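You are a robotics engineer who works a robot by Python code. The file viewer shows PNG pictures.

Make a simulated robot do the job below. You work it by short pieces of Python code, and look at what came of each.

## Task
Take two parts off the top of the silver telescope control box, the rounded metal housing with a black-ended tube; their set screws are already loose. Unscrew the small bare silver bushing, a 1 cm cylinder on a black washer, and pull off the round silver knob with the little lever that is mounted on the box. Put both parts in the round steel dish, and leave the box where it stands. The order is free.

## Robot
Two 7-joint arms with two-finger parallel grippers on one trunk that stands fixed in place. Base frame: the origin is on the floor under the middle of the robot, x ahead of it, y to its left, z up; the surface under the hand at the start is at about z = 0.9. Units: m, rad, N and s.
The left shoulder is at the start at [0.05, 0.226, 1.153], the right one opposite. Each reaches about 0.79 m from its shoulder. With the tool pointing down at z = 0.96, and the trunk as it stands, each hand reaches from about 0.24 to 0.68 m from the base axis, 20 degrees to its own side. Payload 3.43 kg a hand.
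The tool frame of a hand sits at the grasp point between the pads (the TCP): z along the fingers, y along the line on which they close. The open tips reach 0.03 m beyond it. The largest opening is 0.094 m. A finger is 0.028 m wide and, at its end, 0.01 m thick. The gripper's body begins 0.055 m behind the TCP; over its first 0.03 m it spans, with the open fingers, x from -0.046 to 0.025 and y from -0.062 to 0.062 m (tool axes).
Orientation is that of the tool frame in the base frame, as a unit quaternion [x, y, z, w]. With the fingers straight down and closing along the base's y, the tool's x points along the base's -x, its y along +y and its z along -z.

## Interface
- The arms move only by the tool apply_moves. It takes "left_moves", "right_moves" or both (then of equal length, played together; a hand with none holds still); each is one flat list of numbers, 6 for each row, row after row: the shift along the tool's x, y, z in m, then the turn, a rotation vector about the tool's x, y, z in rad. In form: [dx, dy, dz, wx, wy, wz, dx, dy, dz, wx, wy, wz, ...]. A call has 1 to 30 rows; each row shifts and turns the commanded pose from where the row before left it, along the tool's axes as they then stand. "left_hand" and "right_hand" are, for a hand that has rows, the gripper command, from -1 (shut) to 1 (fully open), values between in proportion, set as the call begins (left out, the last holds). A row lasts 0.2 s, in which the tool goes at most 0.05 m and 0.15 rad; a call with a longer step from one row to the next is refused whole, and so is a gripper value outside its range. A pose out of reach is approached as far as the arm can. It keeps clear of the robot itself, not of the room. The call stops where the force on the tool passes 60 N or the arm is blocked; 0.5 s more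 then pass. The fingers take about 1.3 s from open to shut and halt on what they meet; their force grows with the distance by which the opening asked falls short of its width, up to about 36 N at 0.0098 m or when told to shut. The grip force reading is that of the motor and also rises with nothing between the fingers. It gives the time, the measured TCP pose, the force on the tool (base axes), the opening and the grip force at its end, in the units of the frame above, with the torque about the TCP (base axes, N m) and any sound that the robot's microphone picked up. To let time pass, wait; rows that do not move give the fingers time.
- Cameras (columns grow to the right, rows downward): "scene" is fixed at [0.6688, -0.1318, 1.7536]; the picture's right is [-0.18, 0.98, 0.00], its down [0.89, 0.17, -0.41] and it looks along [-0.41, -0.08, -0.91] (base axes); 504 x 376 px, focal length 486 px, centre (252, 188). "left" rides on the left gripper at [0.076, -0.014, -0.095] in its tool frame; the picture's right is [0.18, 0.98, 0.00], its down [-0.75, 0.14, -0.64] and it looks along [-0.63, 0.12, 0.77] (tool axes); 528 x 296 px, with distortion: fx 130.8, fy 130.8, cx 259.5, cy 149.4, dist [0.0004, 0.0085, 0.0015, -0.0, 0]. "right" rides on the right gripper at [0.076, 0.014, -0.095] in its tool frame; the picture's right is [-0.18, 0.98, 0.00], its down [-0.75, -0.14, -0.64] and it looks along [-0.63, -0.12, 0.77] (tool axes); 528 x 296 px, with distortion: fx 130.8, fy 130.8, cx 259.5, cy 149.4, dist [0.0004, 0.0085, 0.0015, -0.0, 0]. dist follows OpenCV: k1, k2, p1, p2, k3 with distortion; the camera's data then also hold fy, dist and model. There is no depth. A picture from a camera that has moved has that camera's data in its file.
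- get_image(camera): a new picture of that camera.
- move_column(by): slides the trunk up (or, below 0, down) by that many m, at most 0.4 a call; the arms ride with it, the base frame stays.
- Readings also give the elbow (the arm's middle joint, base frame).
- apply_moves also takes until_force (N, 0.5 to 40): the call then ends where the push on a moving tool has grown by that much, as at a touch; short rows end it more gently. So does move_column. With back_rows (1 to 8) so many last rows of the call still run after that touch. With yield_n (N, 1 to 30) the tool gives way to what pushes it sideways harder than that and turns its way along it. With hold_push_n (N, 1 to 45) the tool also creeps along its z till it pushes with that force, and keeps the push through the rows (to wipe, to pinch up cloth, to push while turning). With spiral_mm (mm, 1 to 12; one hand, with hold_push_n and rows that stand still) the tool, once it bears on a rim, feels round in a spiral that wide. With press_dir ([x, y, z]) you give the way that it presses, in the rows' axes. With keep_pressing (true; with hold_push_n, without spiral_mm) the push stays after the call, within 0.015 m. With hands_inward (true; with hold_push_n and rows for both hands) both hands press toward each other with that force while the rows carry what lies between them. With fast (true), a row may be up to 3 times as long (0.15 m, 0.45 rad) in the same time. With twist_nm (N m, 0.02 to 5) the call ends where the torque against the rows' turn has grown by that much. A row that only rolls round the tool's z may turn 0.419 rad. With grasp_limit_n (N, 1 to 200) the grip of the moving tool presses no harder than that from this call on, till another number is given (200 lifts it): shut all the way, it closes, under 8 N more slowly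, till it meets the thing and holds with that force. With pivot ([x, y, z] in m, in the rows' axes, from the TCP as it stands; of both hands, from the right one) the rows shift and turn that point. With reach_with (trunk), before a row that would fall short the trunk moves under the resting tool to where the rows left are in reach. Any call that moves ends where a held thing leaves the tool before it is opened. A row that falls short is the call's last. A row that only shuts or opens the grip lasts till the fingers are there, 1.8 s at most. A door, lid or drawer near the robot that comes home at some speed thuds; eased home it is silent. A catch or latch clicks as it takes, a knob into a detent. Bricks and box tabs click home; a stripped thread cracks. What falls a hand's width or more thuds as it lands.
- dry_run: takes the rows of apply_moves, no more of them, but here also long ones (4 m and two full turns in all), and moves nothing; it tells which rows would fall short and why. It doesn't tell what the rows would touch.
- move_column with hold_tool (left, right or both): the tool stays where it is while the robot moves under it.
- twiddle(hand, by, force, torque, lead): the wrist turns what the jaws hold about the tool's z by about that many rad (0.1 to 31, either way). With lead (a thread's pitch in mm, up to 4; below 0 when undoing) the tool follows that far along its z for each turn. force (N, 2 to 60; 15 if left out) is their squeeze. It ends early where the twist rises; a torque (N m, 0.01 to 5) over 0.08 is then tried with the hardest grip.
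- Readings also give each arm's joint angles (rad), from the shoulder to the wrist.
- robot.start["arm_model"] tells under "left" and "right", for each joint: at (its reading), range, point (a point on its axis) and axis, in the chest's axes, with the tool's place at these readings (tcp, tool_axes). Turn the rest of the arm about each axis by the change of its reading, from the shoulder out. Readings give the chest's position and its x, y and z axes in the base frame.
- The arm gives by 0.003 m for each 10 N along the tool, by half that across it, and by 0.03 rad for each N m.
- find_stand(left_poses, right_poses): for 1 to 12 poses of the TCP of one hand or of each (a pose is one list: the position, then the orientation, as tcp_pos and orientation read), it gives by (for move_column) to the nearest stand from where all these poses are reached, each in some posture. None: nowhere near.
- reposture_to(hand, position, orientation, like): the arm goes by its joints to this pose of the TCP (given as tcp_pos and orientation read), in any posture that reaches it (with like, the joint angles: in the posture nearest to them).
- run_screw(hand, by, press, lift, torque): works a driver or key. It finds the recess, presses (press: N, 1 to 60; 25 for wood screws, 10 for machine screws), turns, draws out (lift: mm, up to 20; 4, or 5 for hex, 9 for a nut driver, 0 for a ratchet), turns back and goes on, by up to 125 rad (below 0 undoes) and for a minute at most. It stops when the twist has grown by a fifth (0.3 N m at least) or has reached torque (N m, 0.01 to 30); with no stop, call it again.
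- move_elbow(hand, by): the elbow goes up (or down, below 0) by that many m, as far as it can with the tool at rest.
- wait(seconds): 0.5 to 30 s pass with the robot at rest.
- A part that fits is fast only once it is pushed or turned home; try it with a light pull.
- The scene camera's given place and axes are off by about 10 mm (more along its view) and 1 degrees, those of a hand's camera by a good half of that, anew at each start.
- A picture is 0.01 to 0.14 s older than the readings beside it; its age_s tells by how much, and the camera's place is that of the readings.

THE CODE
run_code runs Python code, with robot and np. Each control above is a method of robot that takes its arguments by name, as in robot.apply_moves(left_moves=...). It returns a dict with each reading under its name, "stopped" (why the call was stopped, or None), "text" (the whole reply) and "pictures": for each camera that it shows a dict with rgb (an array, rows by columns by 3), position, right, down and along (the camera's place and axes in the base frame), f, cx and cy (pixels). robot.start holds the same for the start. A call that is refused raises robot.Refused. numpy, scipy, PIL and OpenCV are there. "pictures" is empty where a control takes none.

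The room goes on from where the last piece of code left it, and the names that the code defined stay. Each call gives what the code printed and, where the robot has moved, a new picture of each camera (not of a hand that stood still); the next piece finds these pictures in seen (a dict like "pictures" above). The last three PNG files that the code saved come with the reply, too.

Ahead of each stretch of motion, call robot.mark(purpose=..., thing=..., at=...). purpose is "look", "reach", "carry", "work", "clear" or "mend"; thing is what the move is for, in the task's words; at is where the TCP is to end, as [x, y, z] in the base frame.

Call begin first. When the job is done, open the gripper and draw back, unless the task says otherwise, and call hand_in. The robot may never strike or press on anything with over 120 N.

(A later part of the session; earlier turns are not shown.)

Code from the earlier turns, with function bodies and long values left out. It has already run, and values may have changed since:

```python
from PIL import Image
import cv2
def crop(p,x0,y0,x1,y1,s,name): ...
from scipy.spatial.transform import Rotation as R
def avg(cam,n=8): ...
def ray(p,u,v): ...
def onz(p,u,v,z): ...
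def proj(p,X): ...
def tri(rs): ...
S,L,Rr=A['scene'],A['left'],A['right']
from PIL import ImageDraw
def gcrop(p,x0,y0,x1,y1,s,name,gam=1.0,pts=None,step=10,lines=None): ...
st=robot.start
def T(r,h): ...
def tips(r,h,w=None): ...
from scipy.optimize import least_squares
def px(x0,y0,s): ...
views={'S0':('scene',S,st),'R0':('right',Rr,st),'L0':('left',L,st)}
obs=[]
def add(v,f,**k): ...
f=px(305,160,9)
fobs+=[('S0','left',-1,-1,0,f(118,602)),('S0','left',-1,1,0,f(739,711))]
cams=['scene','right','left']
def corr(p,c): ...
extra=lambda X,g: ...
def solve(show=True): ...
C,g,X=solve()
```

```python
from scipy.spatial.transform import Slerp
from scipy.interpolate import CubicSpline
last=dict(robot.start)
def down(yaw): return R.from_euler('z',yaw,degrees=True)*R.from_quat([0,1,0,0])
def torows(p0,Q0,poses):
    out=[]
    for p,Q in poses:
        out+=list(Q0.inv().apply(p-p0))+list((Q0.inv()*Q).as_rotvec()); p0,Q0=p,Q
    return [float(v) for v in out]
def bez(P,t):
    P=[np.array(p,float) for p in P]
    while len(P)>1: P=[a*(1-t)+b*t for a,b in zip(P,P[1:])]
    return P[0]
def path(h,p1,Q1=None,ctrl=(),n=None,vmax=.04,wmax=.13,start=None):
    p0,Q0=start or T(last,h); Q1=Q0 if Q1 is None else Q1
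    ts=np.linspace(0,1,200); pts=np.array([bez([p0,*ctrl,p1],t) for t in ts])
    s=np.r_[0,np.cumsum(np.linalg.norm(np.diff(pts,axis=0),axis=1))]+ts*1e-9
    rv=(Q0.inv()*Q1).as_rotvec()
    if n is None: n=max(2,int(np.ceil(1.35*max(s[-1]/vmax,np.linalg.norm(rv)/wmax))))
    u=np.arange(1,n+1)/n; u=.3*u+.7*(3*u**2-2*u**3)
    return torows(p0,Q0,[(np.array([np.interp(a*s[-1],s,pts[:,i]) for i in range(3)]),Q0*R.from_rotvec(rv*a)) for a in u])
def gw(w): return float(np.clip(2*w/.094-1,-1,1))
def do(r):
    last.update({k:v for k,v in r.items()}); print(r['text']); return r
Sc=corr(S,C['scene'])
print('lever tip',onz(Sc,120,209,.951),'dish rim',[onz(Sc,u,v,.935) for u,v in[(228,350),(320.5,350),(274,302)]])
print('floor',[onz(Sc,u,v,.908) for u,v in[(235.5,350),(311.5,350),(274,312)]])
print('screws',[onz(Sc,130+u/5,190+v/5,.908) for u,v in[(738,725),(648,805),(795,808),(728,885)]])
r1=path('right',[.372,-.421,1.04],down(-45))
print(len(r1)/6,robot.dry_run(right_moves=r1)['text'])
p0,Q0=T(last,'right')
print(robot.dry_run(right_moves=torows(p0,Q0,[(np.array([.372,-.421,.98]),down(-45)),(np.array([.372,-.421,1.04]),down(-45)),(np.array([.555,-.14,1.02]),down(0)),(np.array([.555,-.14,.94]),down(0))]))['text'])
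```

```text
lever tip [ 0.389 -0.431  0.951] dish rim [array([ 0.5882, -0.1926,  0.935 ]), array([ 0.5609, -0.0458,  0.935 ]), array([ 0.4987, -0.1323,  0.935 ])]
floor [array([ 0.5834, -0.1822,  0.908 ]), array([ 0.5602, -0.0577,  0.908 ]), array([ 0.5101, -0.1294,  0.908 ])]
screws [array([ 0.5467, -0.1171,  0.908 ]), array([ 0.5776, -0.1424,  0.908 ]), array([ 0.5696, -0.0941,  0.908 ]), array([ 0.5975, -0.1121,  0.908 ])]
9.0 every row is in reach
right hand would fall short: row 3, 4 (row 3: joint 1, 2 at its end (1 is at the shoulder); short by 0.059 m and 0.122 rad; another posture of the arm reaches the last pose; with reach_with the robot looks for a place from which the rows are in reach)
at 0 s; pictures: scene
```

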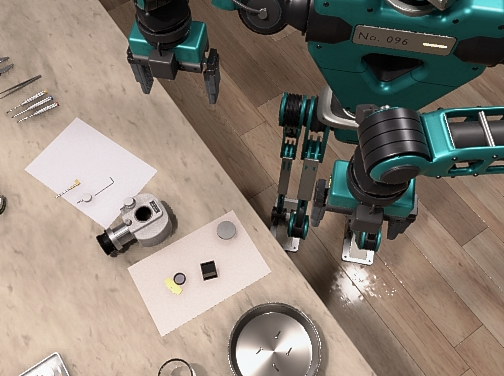

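```python
AM=robot.start['arm_model']
def fk(h,q,chest=None):
    m=AM[h]; chest=np.array(last['chest position']) if chest is None else chest
    Rm=np.eye(3); t=np.zeros(3); J=[]
    for i in range(7):
        a=np.array(m['axis'][i]); a=a/np.linalg.norm(a); p=np.array(m['point'][i]); J.append(Rm@p+t+chest)
        r=R.from_rotvec(a*(q[i]-m['at'][i])).as_matrix()
        t=t+Rm@(p-r@p); Rm=Rm@r
    return Rm@np.array(m['tcp'])+t+chest,R.from_matrix(Rm@np.array(m['tool_axes']).T),np.array(J)
def ik(h,p,Q,q0,ez=None):
    lo,hi=np.array(AM[h]['range']).T
    def f(q):
        a,b,J=fk(h,q); return np.r_[(a-p)*10,(Q.inv()*b).as_rotvec(),(q-q0)*.002,[] if ez is None else [(J[3][2]-ez)*1]]
    s=least_squares(f,np.clip(q0,lo+.01,hi-.01),bounds=(lo,hi)); return s.x,np.linalg.norm(s.fun[:6]),fk(h,s.x)[2][3]
for nm,p,y in[('start',[.2454,-.3284,1.165],0),('pre',[.372,-.421,1.04],-45),('knob',[.372,-.421,.98],-45),('dishup',[.555,-.14,1.01],0),('dish',[.555,-.14,.94],0)]:
    for ez in(1.1,1.15,1.2,1.25,1.3):
        print(nm,ez,*ik('right',np.array(p),down(y),np.array([1.6,.8,1.5,1.7,0,1.6,-1.]),ez))
```

```text
start 1.1 [ 1.8773 -0.4014  1.0502  2.2035  0.9231  2.0071  1.1569] 0.35628727080343936 [ 0.3205 -0.1221  1.2488]
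start 1.15 [ 1.8971 -0.4014  1.0705  2.1997  0.9195  2.0071  1.1646] 0.35449142600284084 [ 0.3187 -0.1223  1.2538]
start 1.2 [ 1.9158 -0.4014  1.0895  2.1961  0.9159  2.0071  1.1723] 0.3534125153723389 [ 0.317  -0.1224  1.2585]
start 1.25 [ 1.9332 -0.4014  1.1073  2.1926  0.9124  2.0071  1.1799] 0.3529667477237586 [ 0.3153 -0.1226  1.2629]
start 1.3 [ 1.9498 -0.4014  1.1242  2.1891  0.9089  2.0071  1.1874] 0.3530801616542023 [ 0.3136 -0.1227  1.267 ]
pre 1.1 [ 1.3832 -0.2908  1.1111  1.8825  1.6273  2.0071  2.3897] 0.00173136095875126 [ 0.3431 -0.1549  1.1064]
pre 1.15 [ 1.5416 -0.3486  1.2841  1.8817  1.5112  1.8425  2.3897] 1.5166873813017036e-05 [ 0.3425 -0.139   1.15  ]
pre 1.2 [ 1.7285 -0.3814  1.4867  1.8816  1.3871  1.6608  2.4123] 1.561854347736519e-05 [ 0.3359 -0.1302  1.2   ]
pre 1.25 [ 1.9211 -0.3778  1.6949  1.8816  1.258   1.482   2.4575] 1.660396632741314e-05 [ 0.3234 -0.1312  1.25  ]
pre 1.3 [ 2.1188 -0.3339  1.9095  1.8815  1.107   1.3003  2.5329] 1.832444588383182e-05 [ 0.3041 -0.143   1.3   ]
knob 1.1 [ 1.3702 -0.3559  1.301   1.9138  1.6852  1.8191  2.4088] 1.5313766235444523e-05 [ 0.3371 -0.137   1.1   ]
knob 1.15 [ 1.5559 -0.3858  1.4983  1.9138  1.5614  1.6384  2.3992] 1.5623426851730475e-05 [ 0.3394 -0.1289  1.15  ]
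knob 1.2 [ 1.743  -0.3811  1.697   1.9137  1.4403  1.4599  2.4117] 1.6375151264284388e-05 [ 0.3359 -0.1302  1.2   ]
knob 1.25 [ 1.9307 -0.3405  1.8967  1.9137  1.3074  1.2777  2.4488] 1.771908496563944e-05 [ 0.3266 -0.1412  1.25  ]
knob 1.3 [ 2.1201 -0.2577  2.1001  1.9136  1.1399  1.0848  2.5241] 2.0175675114824978e-05 [ 0.31  -0.164  1.3  ]
dishup 1.1 [ 2.0412 -0.4014  2.5656  0.9485  0.76    1.4535  2.9455] 0.1999658464304851 [ 0.3111 -0.1161  1.2667]
dishup 1.15 [ 2.0444 -0.4014  2.5656  0.9553  0.7655  1.4499  2.9399] 0.19938143755202026 [ 0.3107 -0.1161  1.2675]
dishup 1.2 [ 2.0475 -0.4014  2.5656  0.9619  0.7708  1.4462  2.9344] 0.19900500033449167 [ 0.3103 -0.1161  1.2683]
dishup 1.25 [ 2.0505 -0.4014  2.5656  0.9685  0.7761  1.4427  2.929 ] 0.19883076688865373 [ 0.31   -0.1161  1.2691]
dishup 1.3 [ 2.0535 -0.4014  2.5656  0.9749  0.7814  1.4392  2.9236] 0.19885268607715015 [ 0.3096 -0.1161  1.2699]
dish 1.1 [ 1.9136 -0.4014  2.5656  0.9562  0.7923  1.3267  2.9249] 0.20445863821042295 [ 0.3234 -0.1161  1.2326]
dish 1.15 [ 1.9167 -0.4014  2.5656  0.963   0.7985  1.3232  2.9183] 0.2040180673535074 [ 0.3232 -0.1161  1.2334]
dish 1.2 [ 1.9197 -0.4014  2.5656  0.9697  0.8047  1.3198  2.9119] 0.20378220466114116 [ 0.3229 -0.1161  1.2342]
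dish 1.25 [ 1.9226 -0.4014  2.5656  0.9763  0.8108  1.3164  2.9055] 0.20374446133698917 [ 0.3227 -0.1161  1.235 ]
dish 1.3 [ 1.9255 -0.4014  2.5656  0.9828  0.8168  1.3131  2.8992] 0.20389800206321113 [ 0.3224 -0.1161  1.2358]
at 0 s; pictures: none, as the robot has not moved
```

```python
qR=np.array(last['right_joint angles'])
for nm,p,y in[('start',[.2454,-.3284,1.165],0),('pre',[.372,-.421,1.04],-45),('knob',[.372,-.421,.98],-45),('dishup',[.555,-.14,1.01],0),('dish',[.555,-.14,.94],0)]:
    for ez in(1.1,1.15,1.2,1.25,1.3):
        print(nm,ez,*ik('right',np.array(p),down(y),np.array([1.6,1.,1.5,1.7,-.8,1.8,-2.4]) if nm!='start' else qR,ez))
```

```text
start 1.1 [-0.0725  1.7186  0.8386  2.2356 -0.9253  2.0071 -2.2486] 0.031006134072129817 [ 0.068  -0.5231  1.2112]
start 1.15 [-0.0674  1.731   0.8269  2.2329 -0.9227  2.0071 -2.2503] 0.018035721413402366 [ 0.0681 -0.5224  1.2149]
start 1.2 [-0.0632  1.7434  0.8162  2.2303 -0.9202  2.0071 -2.252 ] 0.005115084507904192 [ 0.0683 -0.5216  1.2184]
start 1.25 [ 0.2827  1.8655  0.4019  2.2292 -0.889   1.8931 -2.3492] 4.071477469202538e-06 [ 0.0414 -0.5132  1.25  ]
start 1.3 [ 0.438   2.0901  0.1351  2.2292 -0.8171  1.7126 -2.5105] 2.1842378019515416e-06 [ 0.0034 -0.4872  1.3   ]
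pre 1.1 [ 0.7756  1.3177 -0.3866  1.8827 -1.6273  2.0071 -1.9147] 0.0017696557932784201 [ 0.122  -0.5171  1.1064]
pre 1.15 [ 1.3477  1.4412 -1.0721  1.8818 -1.512   1.8437 -1.9147] 1.2135183017162079e-05 [ 0.1078 -0.5238  1.1498]
pre 1.2 [-0.5425  1.7419  0.6921  1.8819 -1.3869  1.6607 -1.9373] 2.0201713618057304e-05 [ 0.0968 -0.522   1.2001]
pre 1.25 [-0.2192  1.9035  0.2414  1.8819 -1.2581  1.4822 -1.9825] 5.806450615990594e-06 [ 0.0919 -0.5104  1.25  ]
pre 1.3 [-0.1554  2.0921  0.0376  1.8818 -1.1072  1.3005 -2.0579] 3.780052488239422e-06 [ 0.0937 -0.4879  1.3   ]
knob 1.1 [ 0.5316  1.3519 -0.343   1.914  -1.6854  1.8195 -1.9339] 1.0116285197652784e-05 [ 0.1034 -0.5199  1.1   ]
knob 1.15 [ 1.3971  1.4803 -1.3298  1.9139 -1.5626  1.6401 -1.9242] 1.4859532576495127e-05 [ 0.0973 -0.5256  1.1496]
knob 1.2 [ 2.534   1.4161 -2.5656  1.9124 -1.4633  1.4958 -1.9323] 0.0024139288228279183 [ 0.097  -0.5233  1.1906]
knob 1.25 [ 2.5269  1.4025 -2.5656  1.906  -1.4552  1.4957 -1.9316] 0.01412817810263968 [ 0.0996 -0.5225  1.1936]
knob 1.3 [-0.2892  2.1253 -0.0376  1.9139 -1.1402  1.085  -2.049 ] 5.066505181210167e-06 [ 0.115  -0.4835  1.3   ]
dishup 1.1 [ 1.3512  0.3445 -0.9997  1.214  -1.9617  1.9442 -2.4071] 7.0779282494274195e-06 [ 0.3374 -0.3116  1.1   ]
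dishup 1.15 [ 1.5457  0.4189 -1.3621  1.2139 -1.6627  1.7485 -2.3572] 5.734258434923806e-06 [ 0.3359 -0.3306  1.1499]
dishup 1.2 [ 1.7464  0.4247 -1.7162  1.2138 -1.3957  1.5596 -2.3651] 6.488803523772289e-06 [ 0.3315 -0.332   1.1999]
dishup 1.25 [ 1.9445  0.3624 -2.0792  1.2137 -1.1066  1.3702 -2.4281] 1.132239147257599e-05 [ 0.3242 -0.3162  1.2499]
dishup 1.3 [ 2.1346  0.2031 -2.4932  1.2136 -0.7035  1.1733 -2.5894] 2.8465134565983423e-05 [ 0.3125 -0.2743  1.2998]
dish 1.1 [ 1.3648  0.414  -1.2881  1.2246 -1.817   1.6902 -2.3726] 6.384240539308341e-06 [ 0.3314 -0.3295  1.0999]
dish 1.15 [ 1.5649  0.4336 -1.6396  1.2245 -1.5516  1.502  -2.3512] 6.141170339230958e-06 [ 0.3345 -0.3344  1.1499]
dish 1.2 [ 1.7628  0.388  -1.9932  1.2244 -1.2765  1.3114 -2.3817] 8.839553338794931e-06 [ 0.3348 -0.3229  1.1999]
dish 1.25 [ 1.951   0.2619 -2.3746  1.2243 -0.9217  1.1104 -2.491 ] 1.942678092144206e-05 [ 0.3315 -0.2901  1.2498]
dish 1.3 [ 2.0295  0.1697 -2.5656  1.2296 -0.7059  1.016  -2.5846] 0.004270684994572836 [ 0.3279 -0.2654  1.2713]
at 0 s; pictures: none, as the robot has not moved
```

```python
for ez in (1.14,1.15,1.16,1.17):
    q1,e,el=ik('right',np.array([.372,-.421,1.045]),down(-40),np.array([1.35,1.44,-1.07,1.88,-1.5,1.84,-1.95]),ez); print(q1,e,el)
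q1,e,el=ik('right',np.array([.372,-.421,1.045]),down(-40),np.array([1.35,1.44,-1.07,1.88,-1.5,1.84,-1.95]),1.15)
for t in np.linspace(0,1,9):
    a,b,J=fk('right',qR+(q1-qR)*t); print(a,b.apply([0,0,1]),J[3])
print('tube',onz(Sc,101,246,.925),onz(Sc,128,229,.925))
```

```text
[ 1.15    1.415  -0.8318  1.8773 -1.5337  1.8976 -1.9988] 3.0450080804672587e-06 [ 0.1122 -0.5226  1.14  ]
[ 1.354   1.4363 -1.0614  1.8773 -1.5081  1.8602 -2.0007] 2.3199346372258688e-07 [ 0.1091 -0.5235  1.15  ]
[ 1.6168  1.4492 -1.3495  1.8772 -1.483   1.8234 -2.0036] 1.1457909725162596e-06 [ 0.1063 -0.524   1.1599]
[ 1.9128  1.4513 -1.6705  1.8772 -1.4582  1.787  -2.0074] 9.796993626642158e-06 [ 0.1037 -0.5241  1.1699]
[ 0.2453 -0.3277  1.1643] [-0.0002  0.0002 -1.    ] [ 0.0229 -0.5031  1.2732]
[ 0.2585 -0.351   1.1557] [ 0.029   0.0428 -0.9987] [ 0.0196 -0.5117  1.2502]
[ 0.2718 -0.3715  1.1431] [ 0.0485  0.077  -0.9958] [ 0.0211 -0.5185  1.2276]
[ 0.286  -0.3884  1.1275] [ 0.058   0.1013 -0.9932] [ 0.0274 -0.5237  1.2064]
[ 0.3013 -0.4012  1.1099] [ 0.0579  0.1138 -0.9918] [ 0.038  -0.527   1.1876]
[ 0.3179 -0.4101  1.0916] [ 0.0497  0.1122 -0.9924] [ 0.0522 -0.5287  1.1719]
[ 0.3354 -0.4156  1.074 ] [ 0.0354  0.0941 -0.9949] [ 0.0695 -0.5286  1.1601]
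[ 0.3536 -0.4188  1.058 ] [ 0.0178  0.0573 -0.9982] [ 0.0887 -0.5268  1.1527]
[ 0.372 -0.421  1.045] [ 0. -0. -1.] [ 0.1091 -0.5235  1.15  ]
tube [ 0.455  -0.4532  0.925 ] [ 0.4152 -0.4148  0.925 ]
at 0 s; pictures: none, as the robot has not moved
```

```python
robot.mark(purpose='reach',thing='round silver knob with the little lever',at=[.372,-.421,.98])
r=do(robot.reposture_to(hand='right',position=[.372,-.421,1.04],orientation=[float(v) for v in down(-40).as_quat()],like=[float(v) for v in q1]))
R1=avg('right',6); S1=avg('scene',4); s1=dict(last)
gcrop(R1,0,0,528,230,3,'a.png',1.3,step=20)
gcrop(R1,215,50,345,170,9,'b.png',1.5,pts=proj(corr(R1,C['right']),[X['knob'],X['bush'],X['hole']]))
```

```text
t: 2.7
left_tcp_pos: [0.4073, -0.0412, 1.1471]
left_orientation: [-0.001, 1.0, -0.001, 0.0]
left_wrist_force: [-0.8, -0.6, 0.3]
left_torque: [0.01, 0.05, 0.02]
left_grip_width: 0.094
left_grasp_force: 0.1
left_joint angles: [2.107, 0.099, -1.653, 1.403, -1.04, 1.635, -1.841]
left_elbow: [0.3148, 0.2365, 1.3058]
right_tcp_pos: [0.3728, -0.4206, 1.0406]
right_orientation: [0.343, 0.939, 0.003, -0.002]
right_wrist_force: [1.1, 0.0, 0.6]
right_torque: [0.03, 0.01, -0.01]
right_grip_width: 0.094
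right_grasp_force: 0.0
right_joint angles: [1.297, 1.435, -1.018, 1.878, -1.515, 1.85, -1.998]
right_elbow: [0.1074, -0.5208, 1.1496]
trunk travel left (down, up): [-0.181, 0.086]
chest position: [0.0003, 0.0008, 1.1529]
chest axes: [[1.0, 0.0, 0.0001], [0.0, 1.0, 0.0], [-0.0001, 0.0, 1.0]]
at 3 s; pictures: scene, right, a.png, b.png
```

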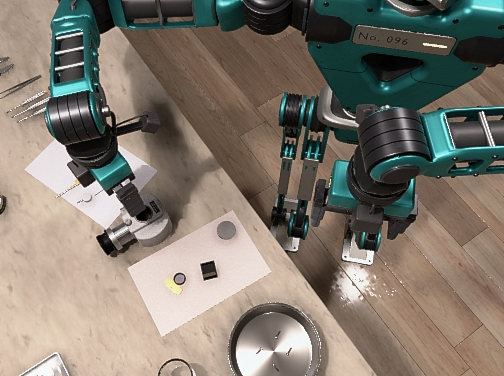

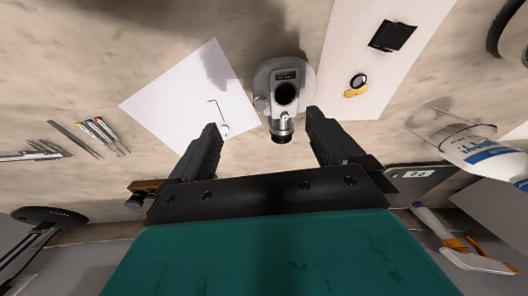

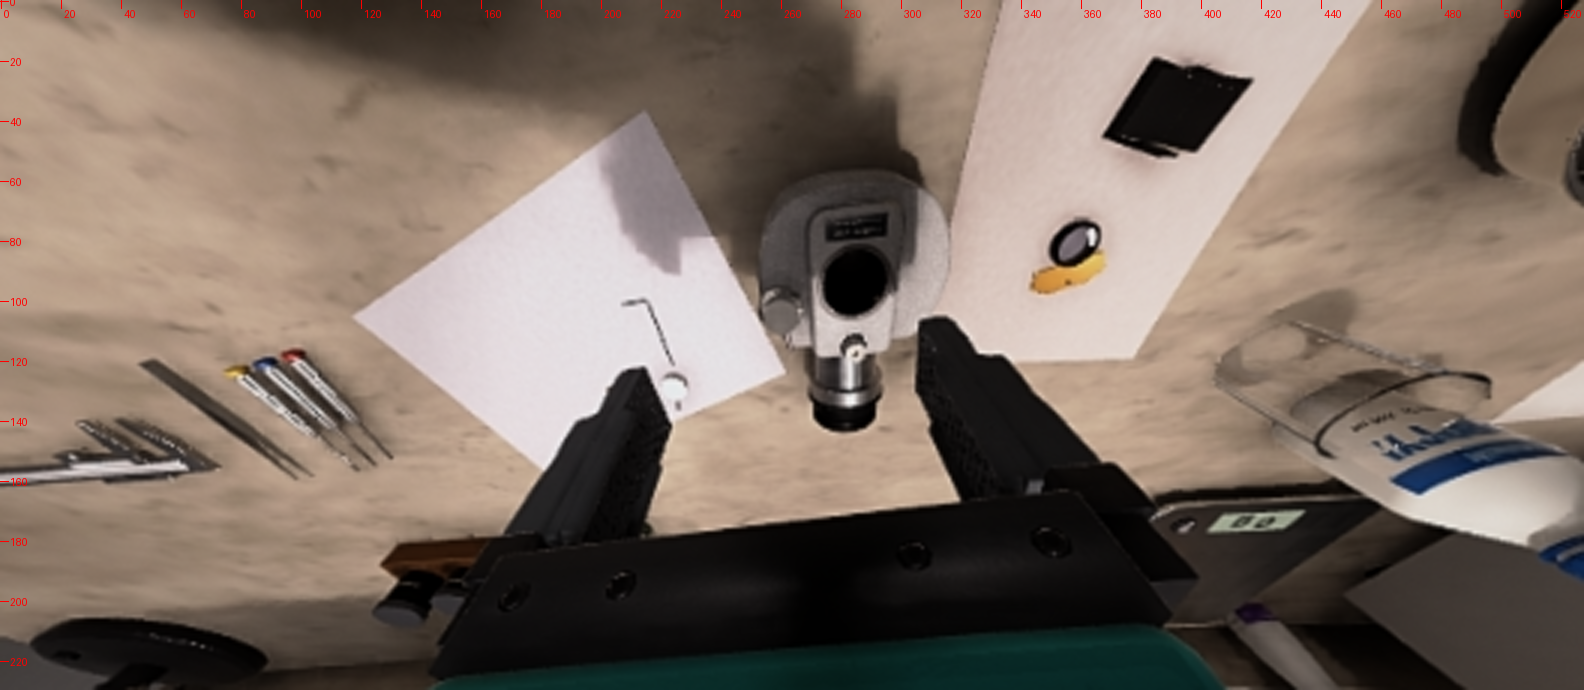

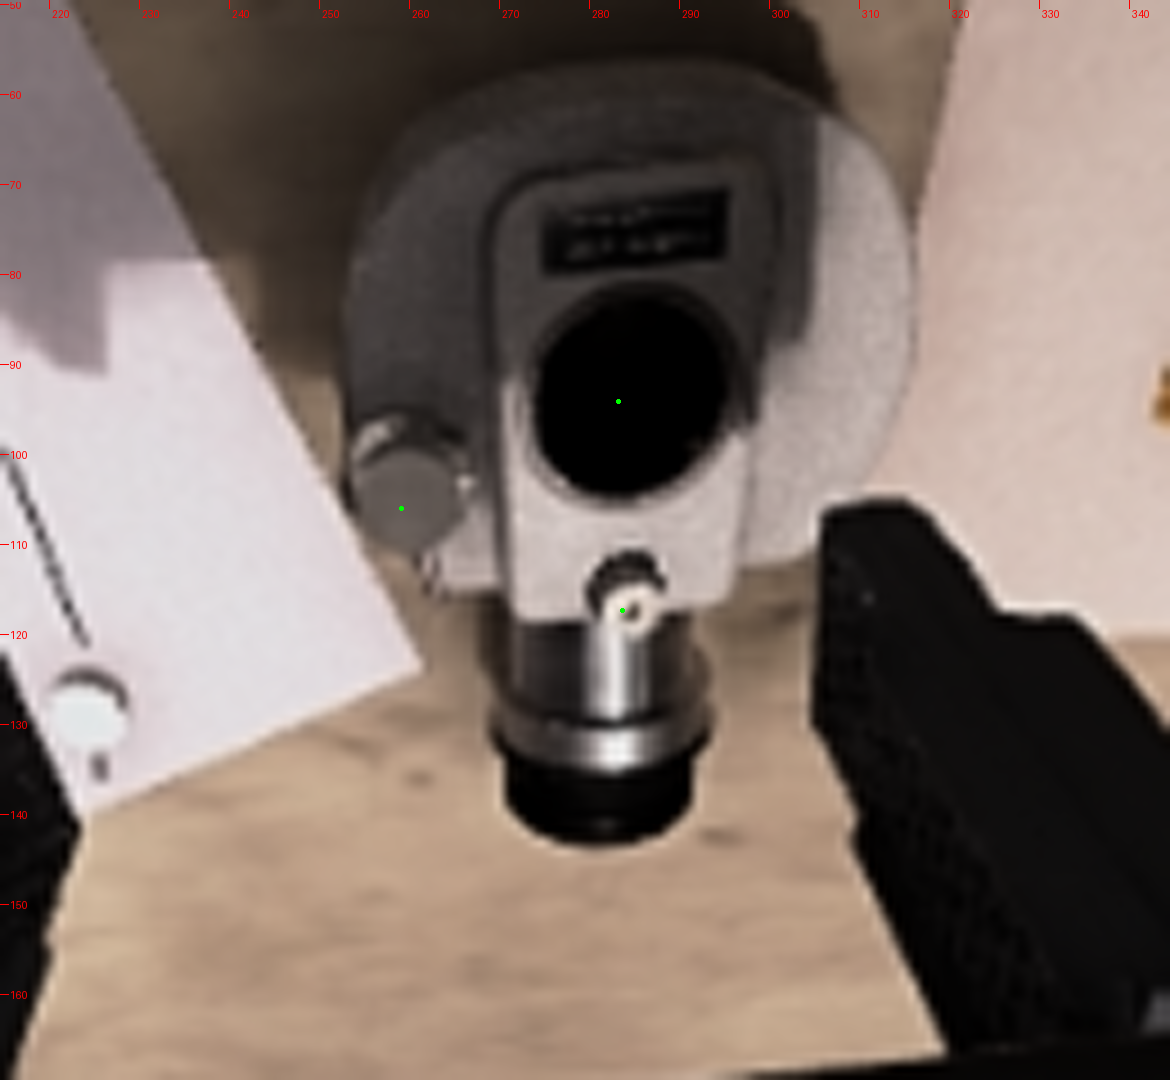

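```python
views['R1']=('right',R1,s1); views['S1']=('scene',S1,s1)
add('R1',px(0,0,3),w1=(352,317,.5),w2=(645,109,.5),p3=(1134,358,.5),lens=(1075,244,.6))
add('R1',px(215,50,9),w3=(425,668),hole=(631,393),bush=(631,610),knob=(407,500))
C,g,X=solve()
def ortho(p,c,z,half=.05,s=.00015,name='a.png',yaw=0,gam=1,circ=(),ret=False):
    n=int(2*half/s); a=(np.arange(n)-n/2+.5)*s; U,V=np.meshgrid(a,a)
    Z=R.from_euler('z',yaw,degrees=True)
    W=Z.apply(np.stack([V.ravel(),U.ravel(),0*U.ravel()],1))+[c[0],c[1],z]
    uv=proj(p,W).reshape(n,n,2).astype(np.float32)
    im=cv2.remap(np.asarray(p['rgb']).astype(np.float32),uv[...,0],uv[...,1],cv2.INTER_CUBIC)
    im=Image.fromarray((255*(np.clip(im,0,255)/255)**gam).astype(np.uint8)); d=ImageDraw.Draw(im)
    for k in np.arange(-int(half/.01),int(half/.01)+1):
        for j in np.arange(-int(half/.01),int(half/.01)+1):
            x,y=n/2+k*.01/s,n/2+j*.01/s; d.ellipse([x-1,y-1,x+1,y+1],fill=(0,255,0) if k==j==0 else (255,0,0))
    for r in circ: d.ellipse([n/2-r/s,n/2-r/s,n/2+r/s,n/2+r/s],outline=(0,255,0))
    if ret: return im
    im.save(name)
def side(ims,name):
    W=sum(i.width for i in ims); o=Image.new('RGB',(W,ims[0].height)); x=0
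    for i in ims: o.paste(i,(x,0)); x+=i.width
    o.save(name)
V=lambda k:corr(views[k][1],C[views[k][0]])
side([ortho(V(k),X['knob'],X['knob'][2],.035,.00014,yaw=-40,ret=True,gam=gm) for k,gm in[('S0',1.5),('R1',.8),('L0',1.5)]],'a.png')
side([ortho(V(k),X['hole'],X['hole'][2],.06,.00024,yaw=-40,ret=True,gam=gm) for k,gm in[('S0',1.5),('R1',.8),('L0',1.5)]],'b.png')
```

```text
f R0 right 1 -1 [ 0.0513 -0.4557]
f R0 right -1 -1 [0.1038 0.2532]
f R0 right 1 1 [ 0.0794 -0.2212]
f R0 right -1 1 [-0.0407 -0.2101]
f L0 left 1 -1 [-0.3373  0.2803]
f L0 left -1 -1 [ 0.0411 -1.537 ]
f L0 left 1 1 [0.3378 0.2676]
f L0 left -1 1 [-0.0588  0.3165]
f S0 right -1 -1 [-0.2408 -0.0091]
f S0 right 1 -1 [ 0.206  -0.3029]
f S0 right -1 1 [-0.7204 -0.4521]
f S0 left -1 -1 [0.7657 0.3604]
f S0 left -1 1 [-0.5429 -0.0622]
{'scene': array([ 0.0006, -0.0066, -0.0022, -0.0023, -0.0075,  0.0005]), 'right': array([-0.0004,  0.002 ,  0.003 , -0.0149,  0.0095, -0.0037]), 'left': array([-0.0032, -0.0053, -0.0018,  0.0004,  0.0065, -0.007 ])} [0.8985 0.0135] 15.03641460322256
bush [ 0.4117 -0.4097  0.9569] [0.0006 0.0007 0.0013]
cap [ 0.3775 -0.242   0.9057] [0.0009 0.0008 0.0019]
dish [ 0.5735 -0.1189  0.9098] [0.0012 0.0009 0.0024]
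hole [ 0.3893 -0.3875  0.9494] [0.0006 0.0006 0.0014]
knob [ 0.3725 -0.42    0.9544] [0.0006 0.0008 0.0018]
lens [ 0.4817 -0.3049  0.9023] [0.0009 0.0007 0.0015]
p1 [ 0.3342 -0.239   0.8986] [0.0008 0.0007 0.0013]
p2 [ 0.4381 -0.1461  0.8986] [0.001  0.0008 0.0014]
p3 [ 0.5839 -0.3105  0.8986] [0.0011 0.0009 0.0013]
p4 [ 0.4795 -0.4033  0.8984] [0.0009 0.001  0.0014]
w1 [ 0.1891 -0.6011  0.8986] [0.0009 0.0012 0.0013]
w2 [ 0.279  -0.4022  0.8985] [0.0007 0.0007 0.0014]
w3 [ 0.4147 -0.4637  0.8985] [0.0009 0.0009 0.0014]
w4 [ 0.3241 -0.6633  0.8985] [0.001  0.0014 0.0014]
at 3 s; pictures: a.png, b.png
```

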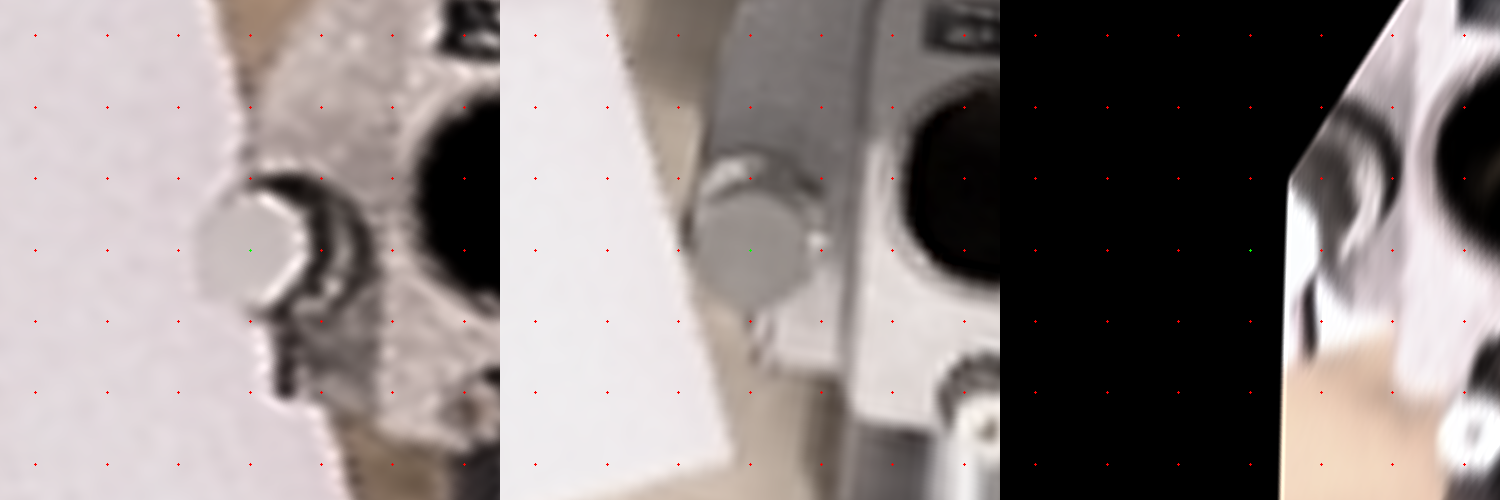

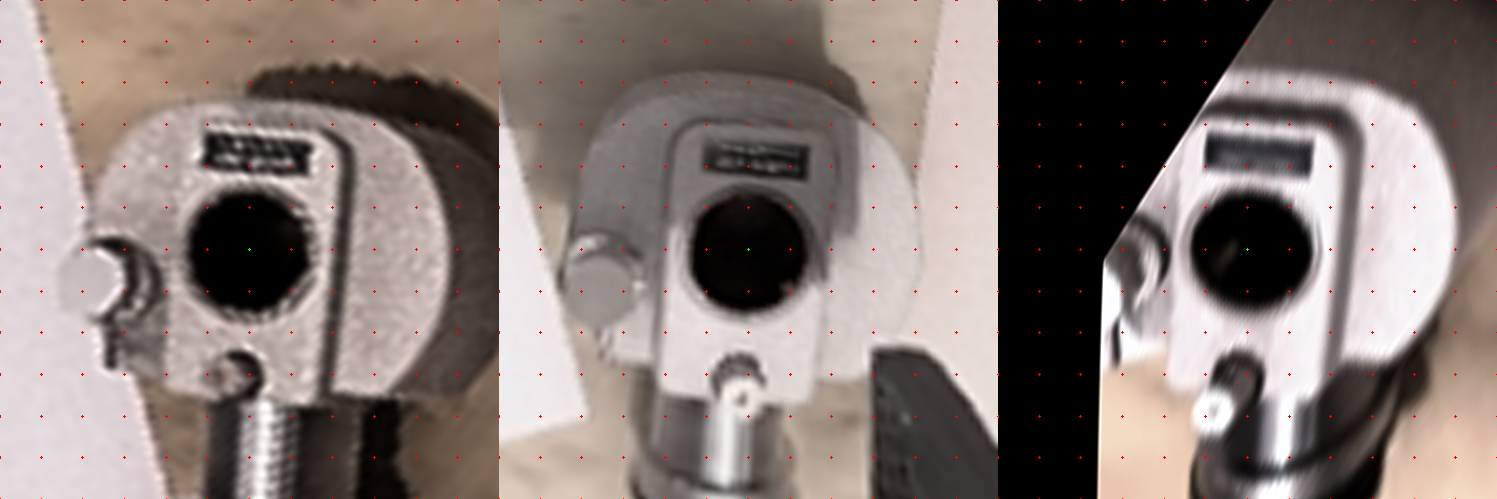

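```python
k=X['knob']
robot.mark(purpose='reach',thing='round silver knob with the little lever',at=[float(k[0]),float(k[1]),.979])
r=do(robot.apply_moves(right_moves=path('right',[k[0],k[1],.992],down(-40),n=5),right_hand=gw(.028)))
R2=avg('right',8); S2=avg('scene',6); s2=dict(last)
views['R2']=('right',R2,s2); views['S2']=('scene',S2,s2)
gcrop(R2,225,65,345,175,10,'a.png',.7,pts=proj(V('R2'),np.r_[[X['knob'],X['bush'],X['hole']],tips(s2,'right')]))
gcrop(S2,85,160,185,260,10,'b.png',.8,pts=proj(V('S2'),tips(s2,'right')))
```

```text
t: 4.2
left_tcp_pos: [0.4073, -0.0413, 1.1469]
left_orientation: [-0.001, 1.0, -0.001, 0.0]
left_wrist_force: [-0.3, 0.6, 0.1]
left_torque: [0.0, 0.0, 0.0]
left_grip_width: 0.094
left_grasp_force: 0.0
left_joint angles: [2.107, 0.099, -1.653, 1.403, -1.04, 1.635, -1.841]
left_elbow: [0.3148, 0.2365, 1.3058]
right_tcp_pos: [0.3712, -0.4204, 0.9897]
right_orientation: [0.342, 0.94, -0.003, 0.0]
right_wrist_force: [0.5, 0.3, 0.0]
right_torque: [-0.02, 0.0, 0.0]
right_grip_width: 0.028
right_grasp_force: 0.0
right_joint angles: [1.19, 1.464, -1.075, 1.913, -1.571, 1.696, -2.007]
right_elbow: [0.1014, -0.5248, 1.1435]
right joints allow a turn about the tool's z of: [4.887, -0.873]
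trunk travel left (down, up): [-0.181, 0.086]
chest position: [0.0004, 0.0008, 1.1529]
chest axes: [[1.0, 0.0, 0.0], [0.0, 1.0, 0.0], [0.0, 0.0, 1.0]]
at 4 s; pictures: scene, right, a.png, b.png
```

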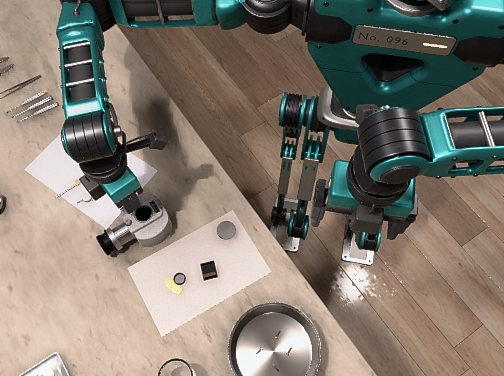

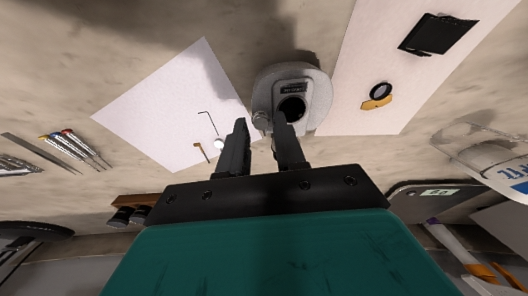

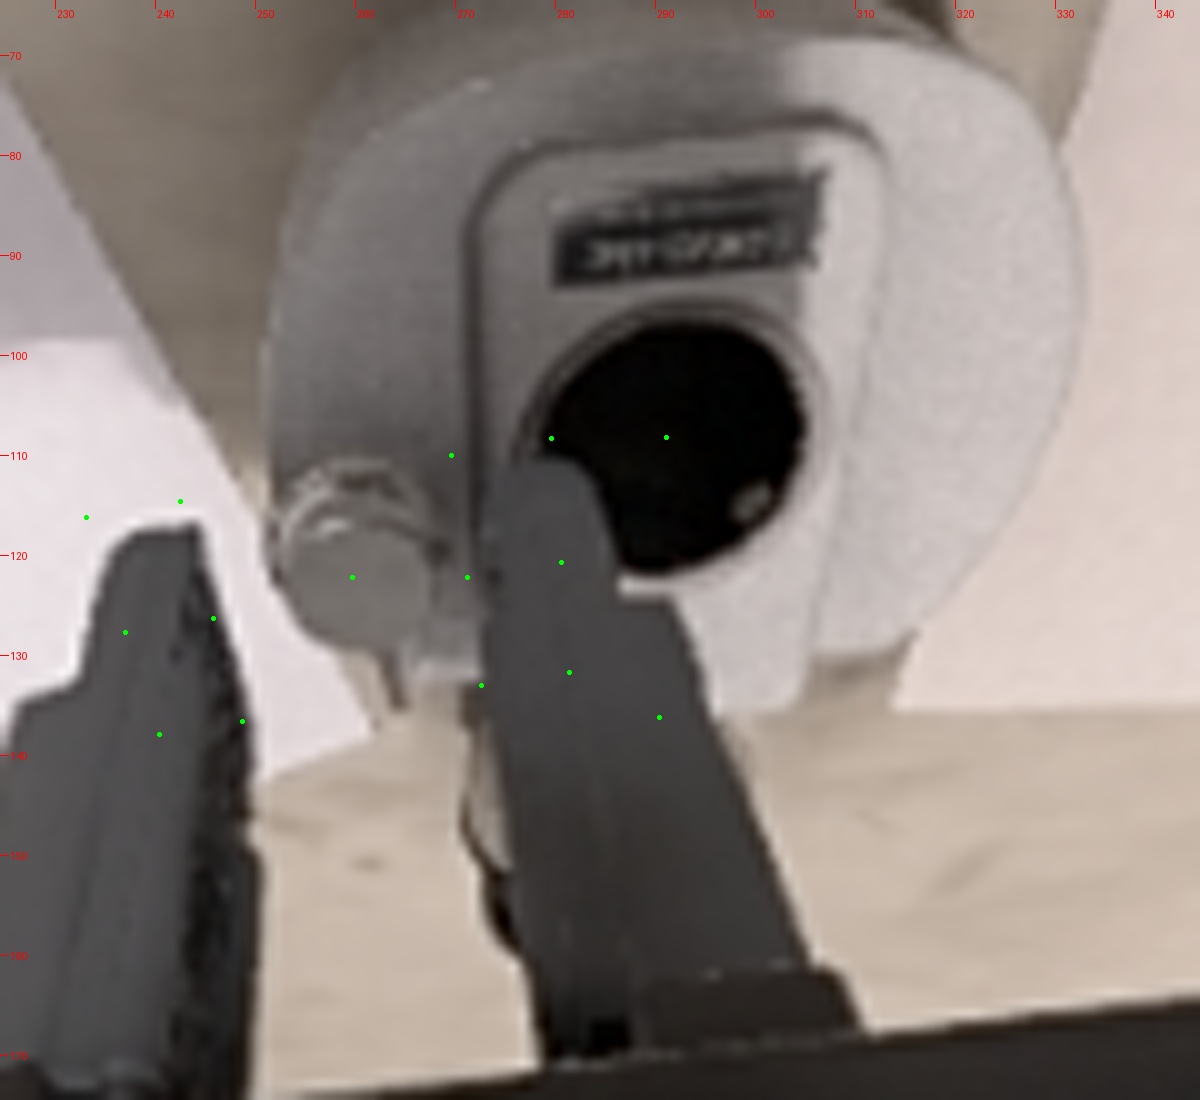

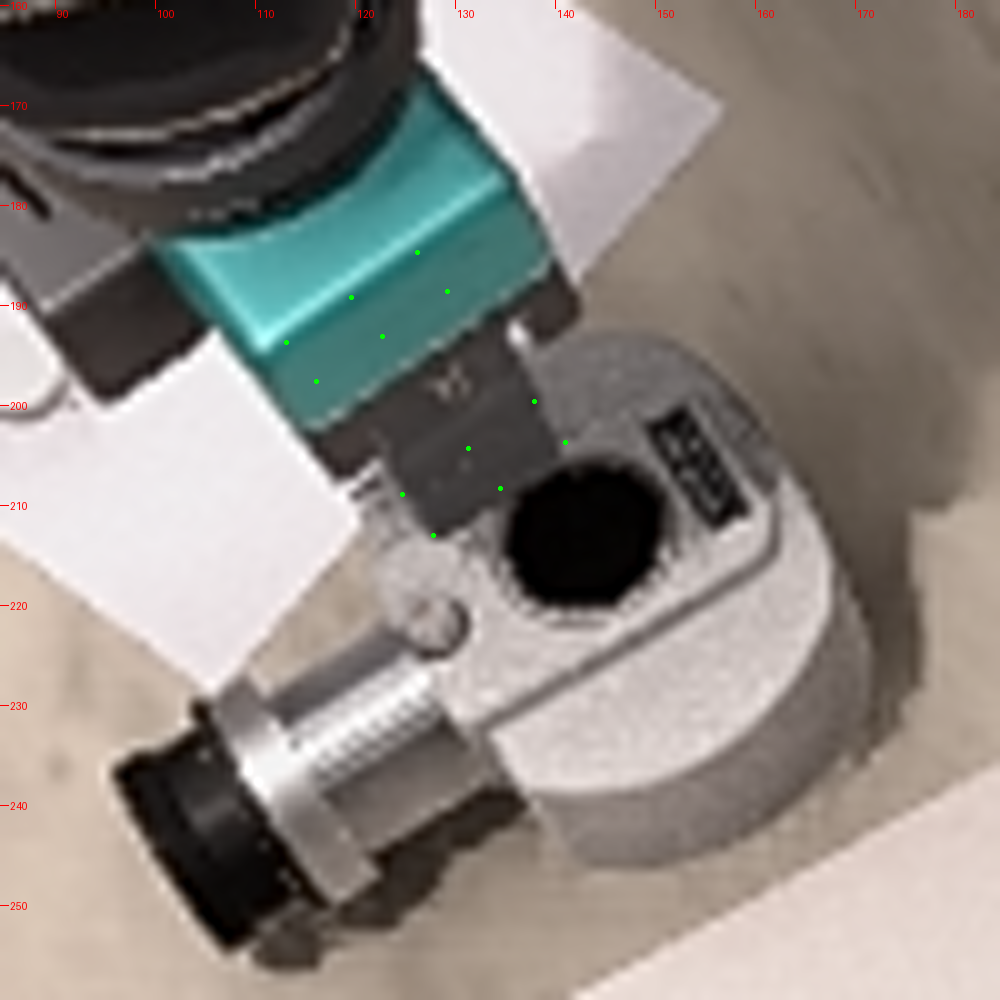

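```python
for kk in('R0','R1','R2'):
    c,p,r=views[kk]; t,Q=T(r,'right'); print(kk,Q.inv().apply(p['position']-t),Q.inv().apply(p['right']),Q.inv().apply(p['along']))
gi=robot.get_image(camera='right'); print(gi.keys()); print(gi['text']); print(gi['pictures']['right']['position'],R2['position'],seen['right']['position'])
```

```text
R0 [ 0.0752  0.012  -0.0944] [-0.1836  0.983   0.0003] [-0.6315 -0.1182  0.7663]
R1 [ 0.0752  0.0128 -0.0935] [-0.185   0.9827  0.0008] [-0.6311 -0.1195  0.7664]
R2 [ 0.0741  0.0136 -0.0961] [-0.1825  0.9833 -0.0034] [-0.6306 -0.1144  0.7676]
dict_keys(['stopped', 'text', 'taken', 'pictures'])
taken
[ 0.3234 -0.3618  1.0856] [ 0.3234 -0.3618  1.0856] [ 0.3234 -0.3618  1.0856]
at 4 s; pictures: none, as the robot has not moved
```

```python
gl=robot.get_image(camera='left')['pictures']['left']
print(gl['position'],L['position'],gl['along'],L['along'])
for r in (st,s1,s2):
    a,b,J=fk('right',np.array(r['right_joint angles'])); t,Q=T(r,'right'); print(a-t,(Q.inv()*b).as_rotvec(),r['right_orientation'],r['right_tcp_pos'])
t,Q=T(st,'left'); print(Q.inv().apply(L['position']-t),Q.inv().apply(L['right']),Q.inv().apply(L['along']))
```

```text
[ 0.3314 -0.0565  1.2408] [ 0.3314 -0.0566  1.2408] [ 0.6309  0.118  -0.7668] [ 0.6309  0.118  -0.7668]
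[-0.0001  0.0007 -0.0005] [-0.0002  0.0002 -0.0007] [0.0, 1.0, 0.0, 0.0] [0.2454, -0.3284, 1.1648]
[-0.0001  0.0001 -0.0013] [ 0.0023 -0.0017  0.0019] [0.343, 0.939, 0.003, -0.002] [0.3728, -0.4206, 1.0406]
[ 0.0015  0.0009 -0.0003] [-0.0033  0.0009 -0.0022] [0.342, 0.94, -0.003, 0.0] [0.3712, -0.4204, 0.9897]
[ 0.0759 -0.0153 -0.0939] [ 0.1822  0.9833 -0.0016] [-0.6311  0.1183  0.7666]
at 4 s; pictures: none, as the robot has not moved
```

```python
def Tc(p,h):
    sg=1 if h=='right' else -1; az=np.radians(10.6)*sg; el=np.arccos(.7665)
    rt=np.array([-np.sin(az),np.cos(az),0]); al=np.array([-np.sin(el)*np.cos(az),-np.sin(el)*np.sin(az),np.cos(el)]); dn=np.cross(al,rt)
    Q=R.from_matrix(np.stack([p['right'],p['down'],p['along']],1)@np.stack([rt,dn,al],1).T)
    return p['position']-Q.apply([.0757,.0142*sg,-.095]),Q
def fix(r,p,h):
    t,Q=Tc(p,h); r=dict(r); r[h+'_tcp_pos']=t; r[h+'_orientation']=Q.as_quat(); return r
f0=fix(fix(st,Rr,'right'),L,'left'); f1=fix(s1,R1,'right'); f2=fix(s2,R2,'right')
for r in(f0,f1,f2): print(r['right_tcp_pos'],r['right_orientation'])
print(f0['left_tcp_pos'],f0['left_orientation'])
for kk in views: views[kk]=views[kk][:2]+({'0':f0,'1':f1,'2':f2}[kk[1]],)
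gcrop(R2,80,25,280,185,6,'a.png',1)
gcrop(R2,300,60,420,150,8,'b.png',1)
gcrop(R2,228,100,298,150,16,'c.png',.6,step=5)
```

```text
[ 0.2459 -0.3306  1.1642] [-0.0002  1.     -0.0002  0.0001]
[ 0.3721 -0.4221  1.0391] [ 0.3436  0.9391  0.0026 -0.0021]
[ 0.3723 -0.4215  0.9907] [ 0.3412  0.94   -0.0011  0.0001]
[ 0.4071 -0.0424  1.1458] [-0.0001  1.     -0.0002 -0.0002]
at 4 s; pictures: a.png, b.png, c.png
```

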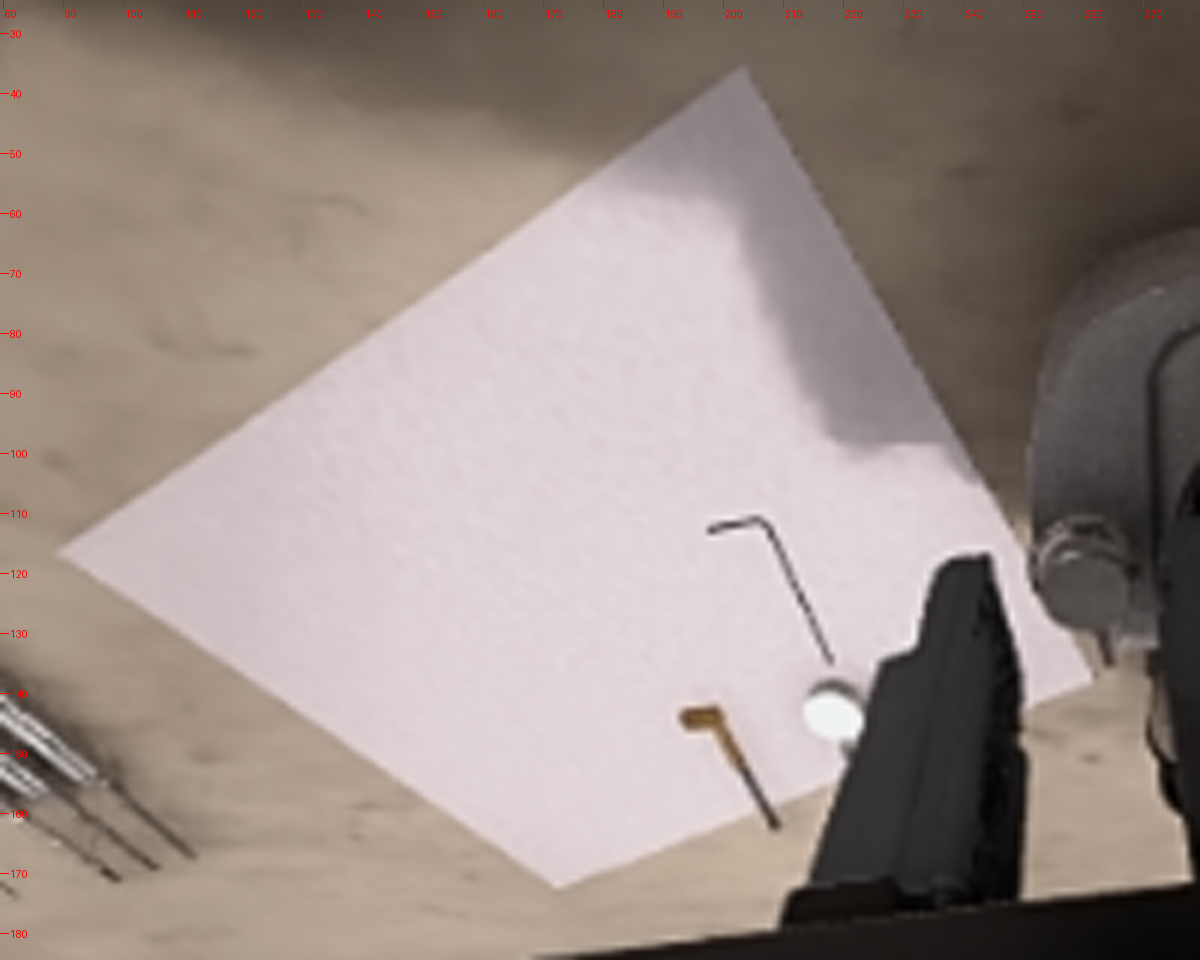

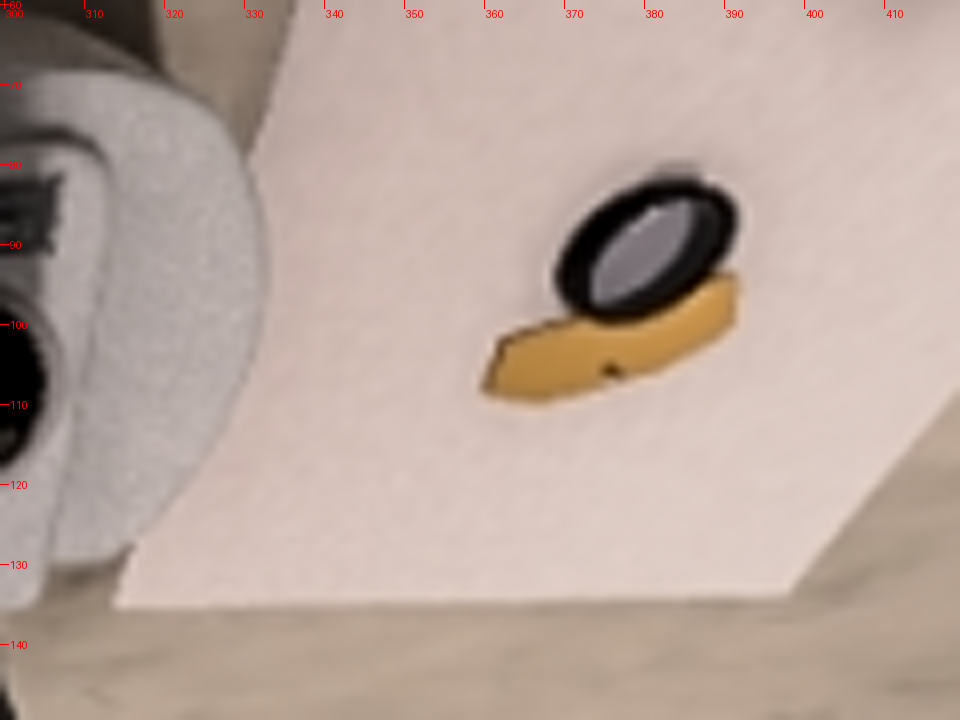

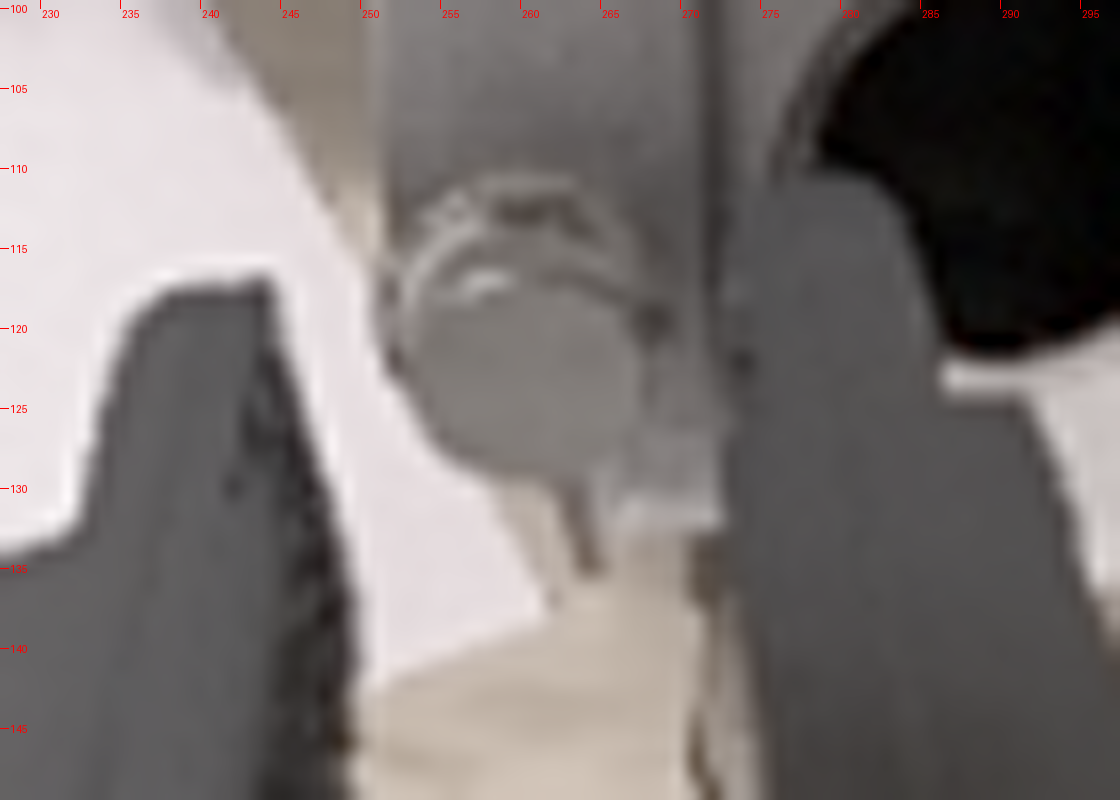

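```python
add('R2',px(80,25,6),w1=(55,553),w2=(745,64),w3=(1098,682),w4=(558,889))
add('R2',px(300,60,8),p4=(113,608),p3=(790,596))
add('R2',px(228,100,16),knob=(522,380))
add('R2',px(225,65,10),l2=(829,165,.6),l3=(816,267),l4=(553,290))
add('R1',px(215,50,9),l1=(543,205),l2=(731,187),l3=(724,261),l4=(543,277))
add('S0',px(95,185,12),l1=(697,184),l2=(783,312),l3=(741,340),l4=(654,209))
add('L0',px(0,0,10),l1=(372,55,.6),l2=(680,298,.6),l3=(660,335,.6),l4=(362,100,.6))
f=px(228,100,16)
fobs+=[('R2','right',1,-1,0,f(274,273)),('R2','right',-1,-1,0,f(357,610))]
f=px(85,160,10)
fobs+=[('S2','right',-1,1,.8,f(436,540))]
C,g,X=solve()
t,Q=T(f2,'right'); print('knob in tool',Q.inv().apply(X['knob']-t))
gcrop(R2,228,100,298,150,16,'c.png',.6,step=5,pts=proj(V('R2'),np.r_[[X['knob']],tips(f2,'right')]))
side([ortho(V(k),X['knob'],X['knob'][2],.035,.00014,yaw=-40,ret=True,gam=gm,circ=[.008]) for k,gm in[('S0',1.5),('R1',.8),('R2',.7)]],'a.png')
```

```text
L0 cap [0.2536 0.6022]
S0 bush [-0.0893 -0.6569]
R0 knob [-0.1773 -0.6072]
R1 hole [0.0088 0.6439]
R1 knob [0.1782 0.677 ]
S0 l3 [-0.7334  0.4958]
f R0 right 1 -1 [-0.1798 -0.1326]
f R0 right -1 -1 [-0.0742  0.4473]
f R0 right 1 1 [-0.5621  0.0124]
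f R0 right -1 1 [-0.5869 -0.108 ]
f L0 left 1 -1 [-0.097   0.0383]
f L0 left -1 -1 [ 0.2434 -1.8719]
f L0 left 1 1 [0.2095 0.3267]
f L0 left -1 1 [-0.1954  0.3118]
f S0 right -1 -1 [-0.3833  0.3626]
f S0 right 1 -1 [0.0492 0.0541]
f S0 right -1 1 [-0.8143 -0.1   ]
f S0 left -1 -1 [1.6415 0.3405]
f S0 left -1 1 [ 0.2467 -0.0792]
f R2 right 1 -1 [-0.0883  0.0315]
f R2 right -1 -1 [0.5494 0.0222]
f S2 right -1 1 [-0.4679 -0.9257]
{'scene': array([-0.0032, -0.0059, -0.0018, -0.0012, -0.0055,  0.0011]), 'right': array([-0.0022,  0.0017,  0.0035, -0.0183,  0.0099, -0.002 ]), 'left': array([-0.0035, -0.0063, -0.0019, -0.0006,  0.0023, -0.0096])} [0.8998 0.0135] 36.72694632002581
bush [ 0.4109 -0.4114  0.9578] [0.0006 0.0007 0.0012]
cap [ 0.3777 -0.2439  0.9068] [0.0009 0.0007 0.0018]
dish [ 0.5735 -0.1211  0.9097] [0.0011 0.0008 0.0023]
hole [ 0.3888 -0.3892  0.95  ] [0.0006 0.0006 0.0013]
knob [ 0.3722 -0.4217  0.9546] [0.0005 0.0007 0.0014]
l1 [ 0.361  -0.3794  0.9497] [0.0005 0.0006 0.0012]
l2 [ 0.3793 -0.3614  0.9493] [0.0005 0.0005 0.0011]
l3 [ 0.3855 -0.3677  0.9499] [0.0005 0.0005 0.0011]
l4 [ 0.3672 -0.3856  0.95  ] [0.0005 0.0005 0.0011]
lens [ 0.4814 -0.3068  0.903 ] [0.0008 0.0007 0.0014]
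p1 [ 0.3342 -0.2408  0.8998] [0.0007 0.0007 0.0011]
p2 [ 0.4381 -0.1481  0.8998] [0.0009 0.0007 0.0012]
p3 [ 0.5838 -0.3124  0.8999] [0.0009 0.0008 0.0011]
p4 [ 0.4791 -0.4051  0.8996] [0.0008 0.0007 0.0011]
w1 [ 0.1896 -0.6013  0.8998] [0.0008 0.0011 0.0011]
w2 [ 0.2793 -0.4034  0.8997] [0.0006 0.0005 0.0012]
w3 [ 0.4145 -0.4651  0.8997] [0.0007 0.0008 0.0012]
w4 [ 0.3243 -0.6636  0.8996] [0.0008 0.0012 0.0012]
knob in tool [-0.0001 -0.0002  0.0361]
at 4 s; pictures: c.png, a.png
```

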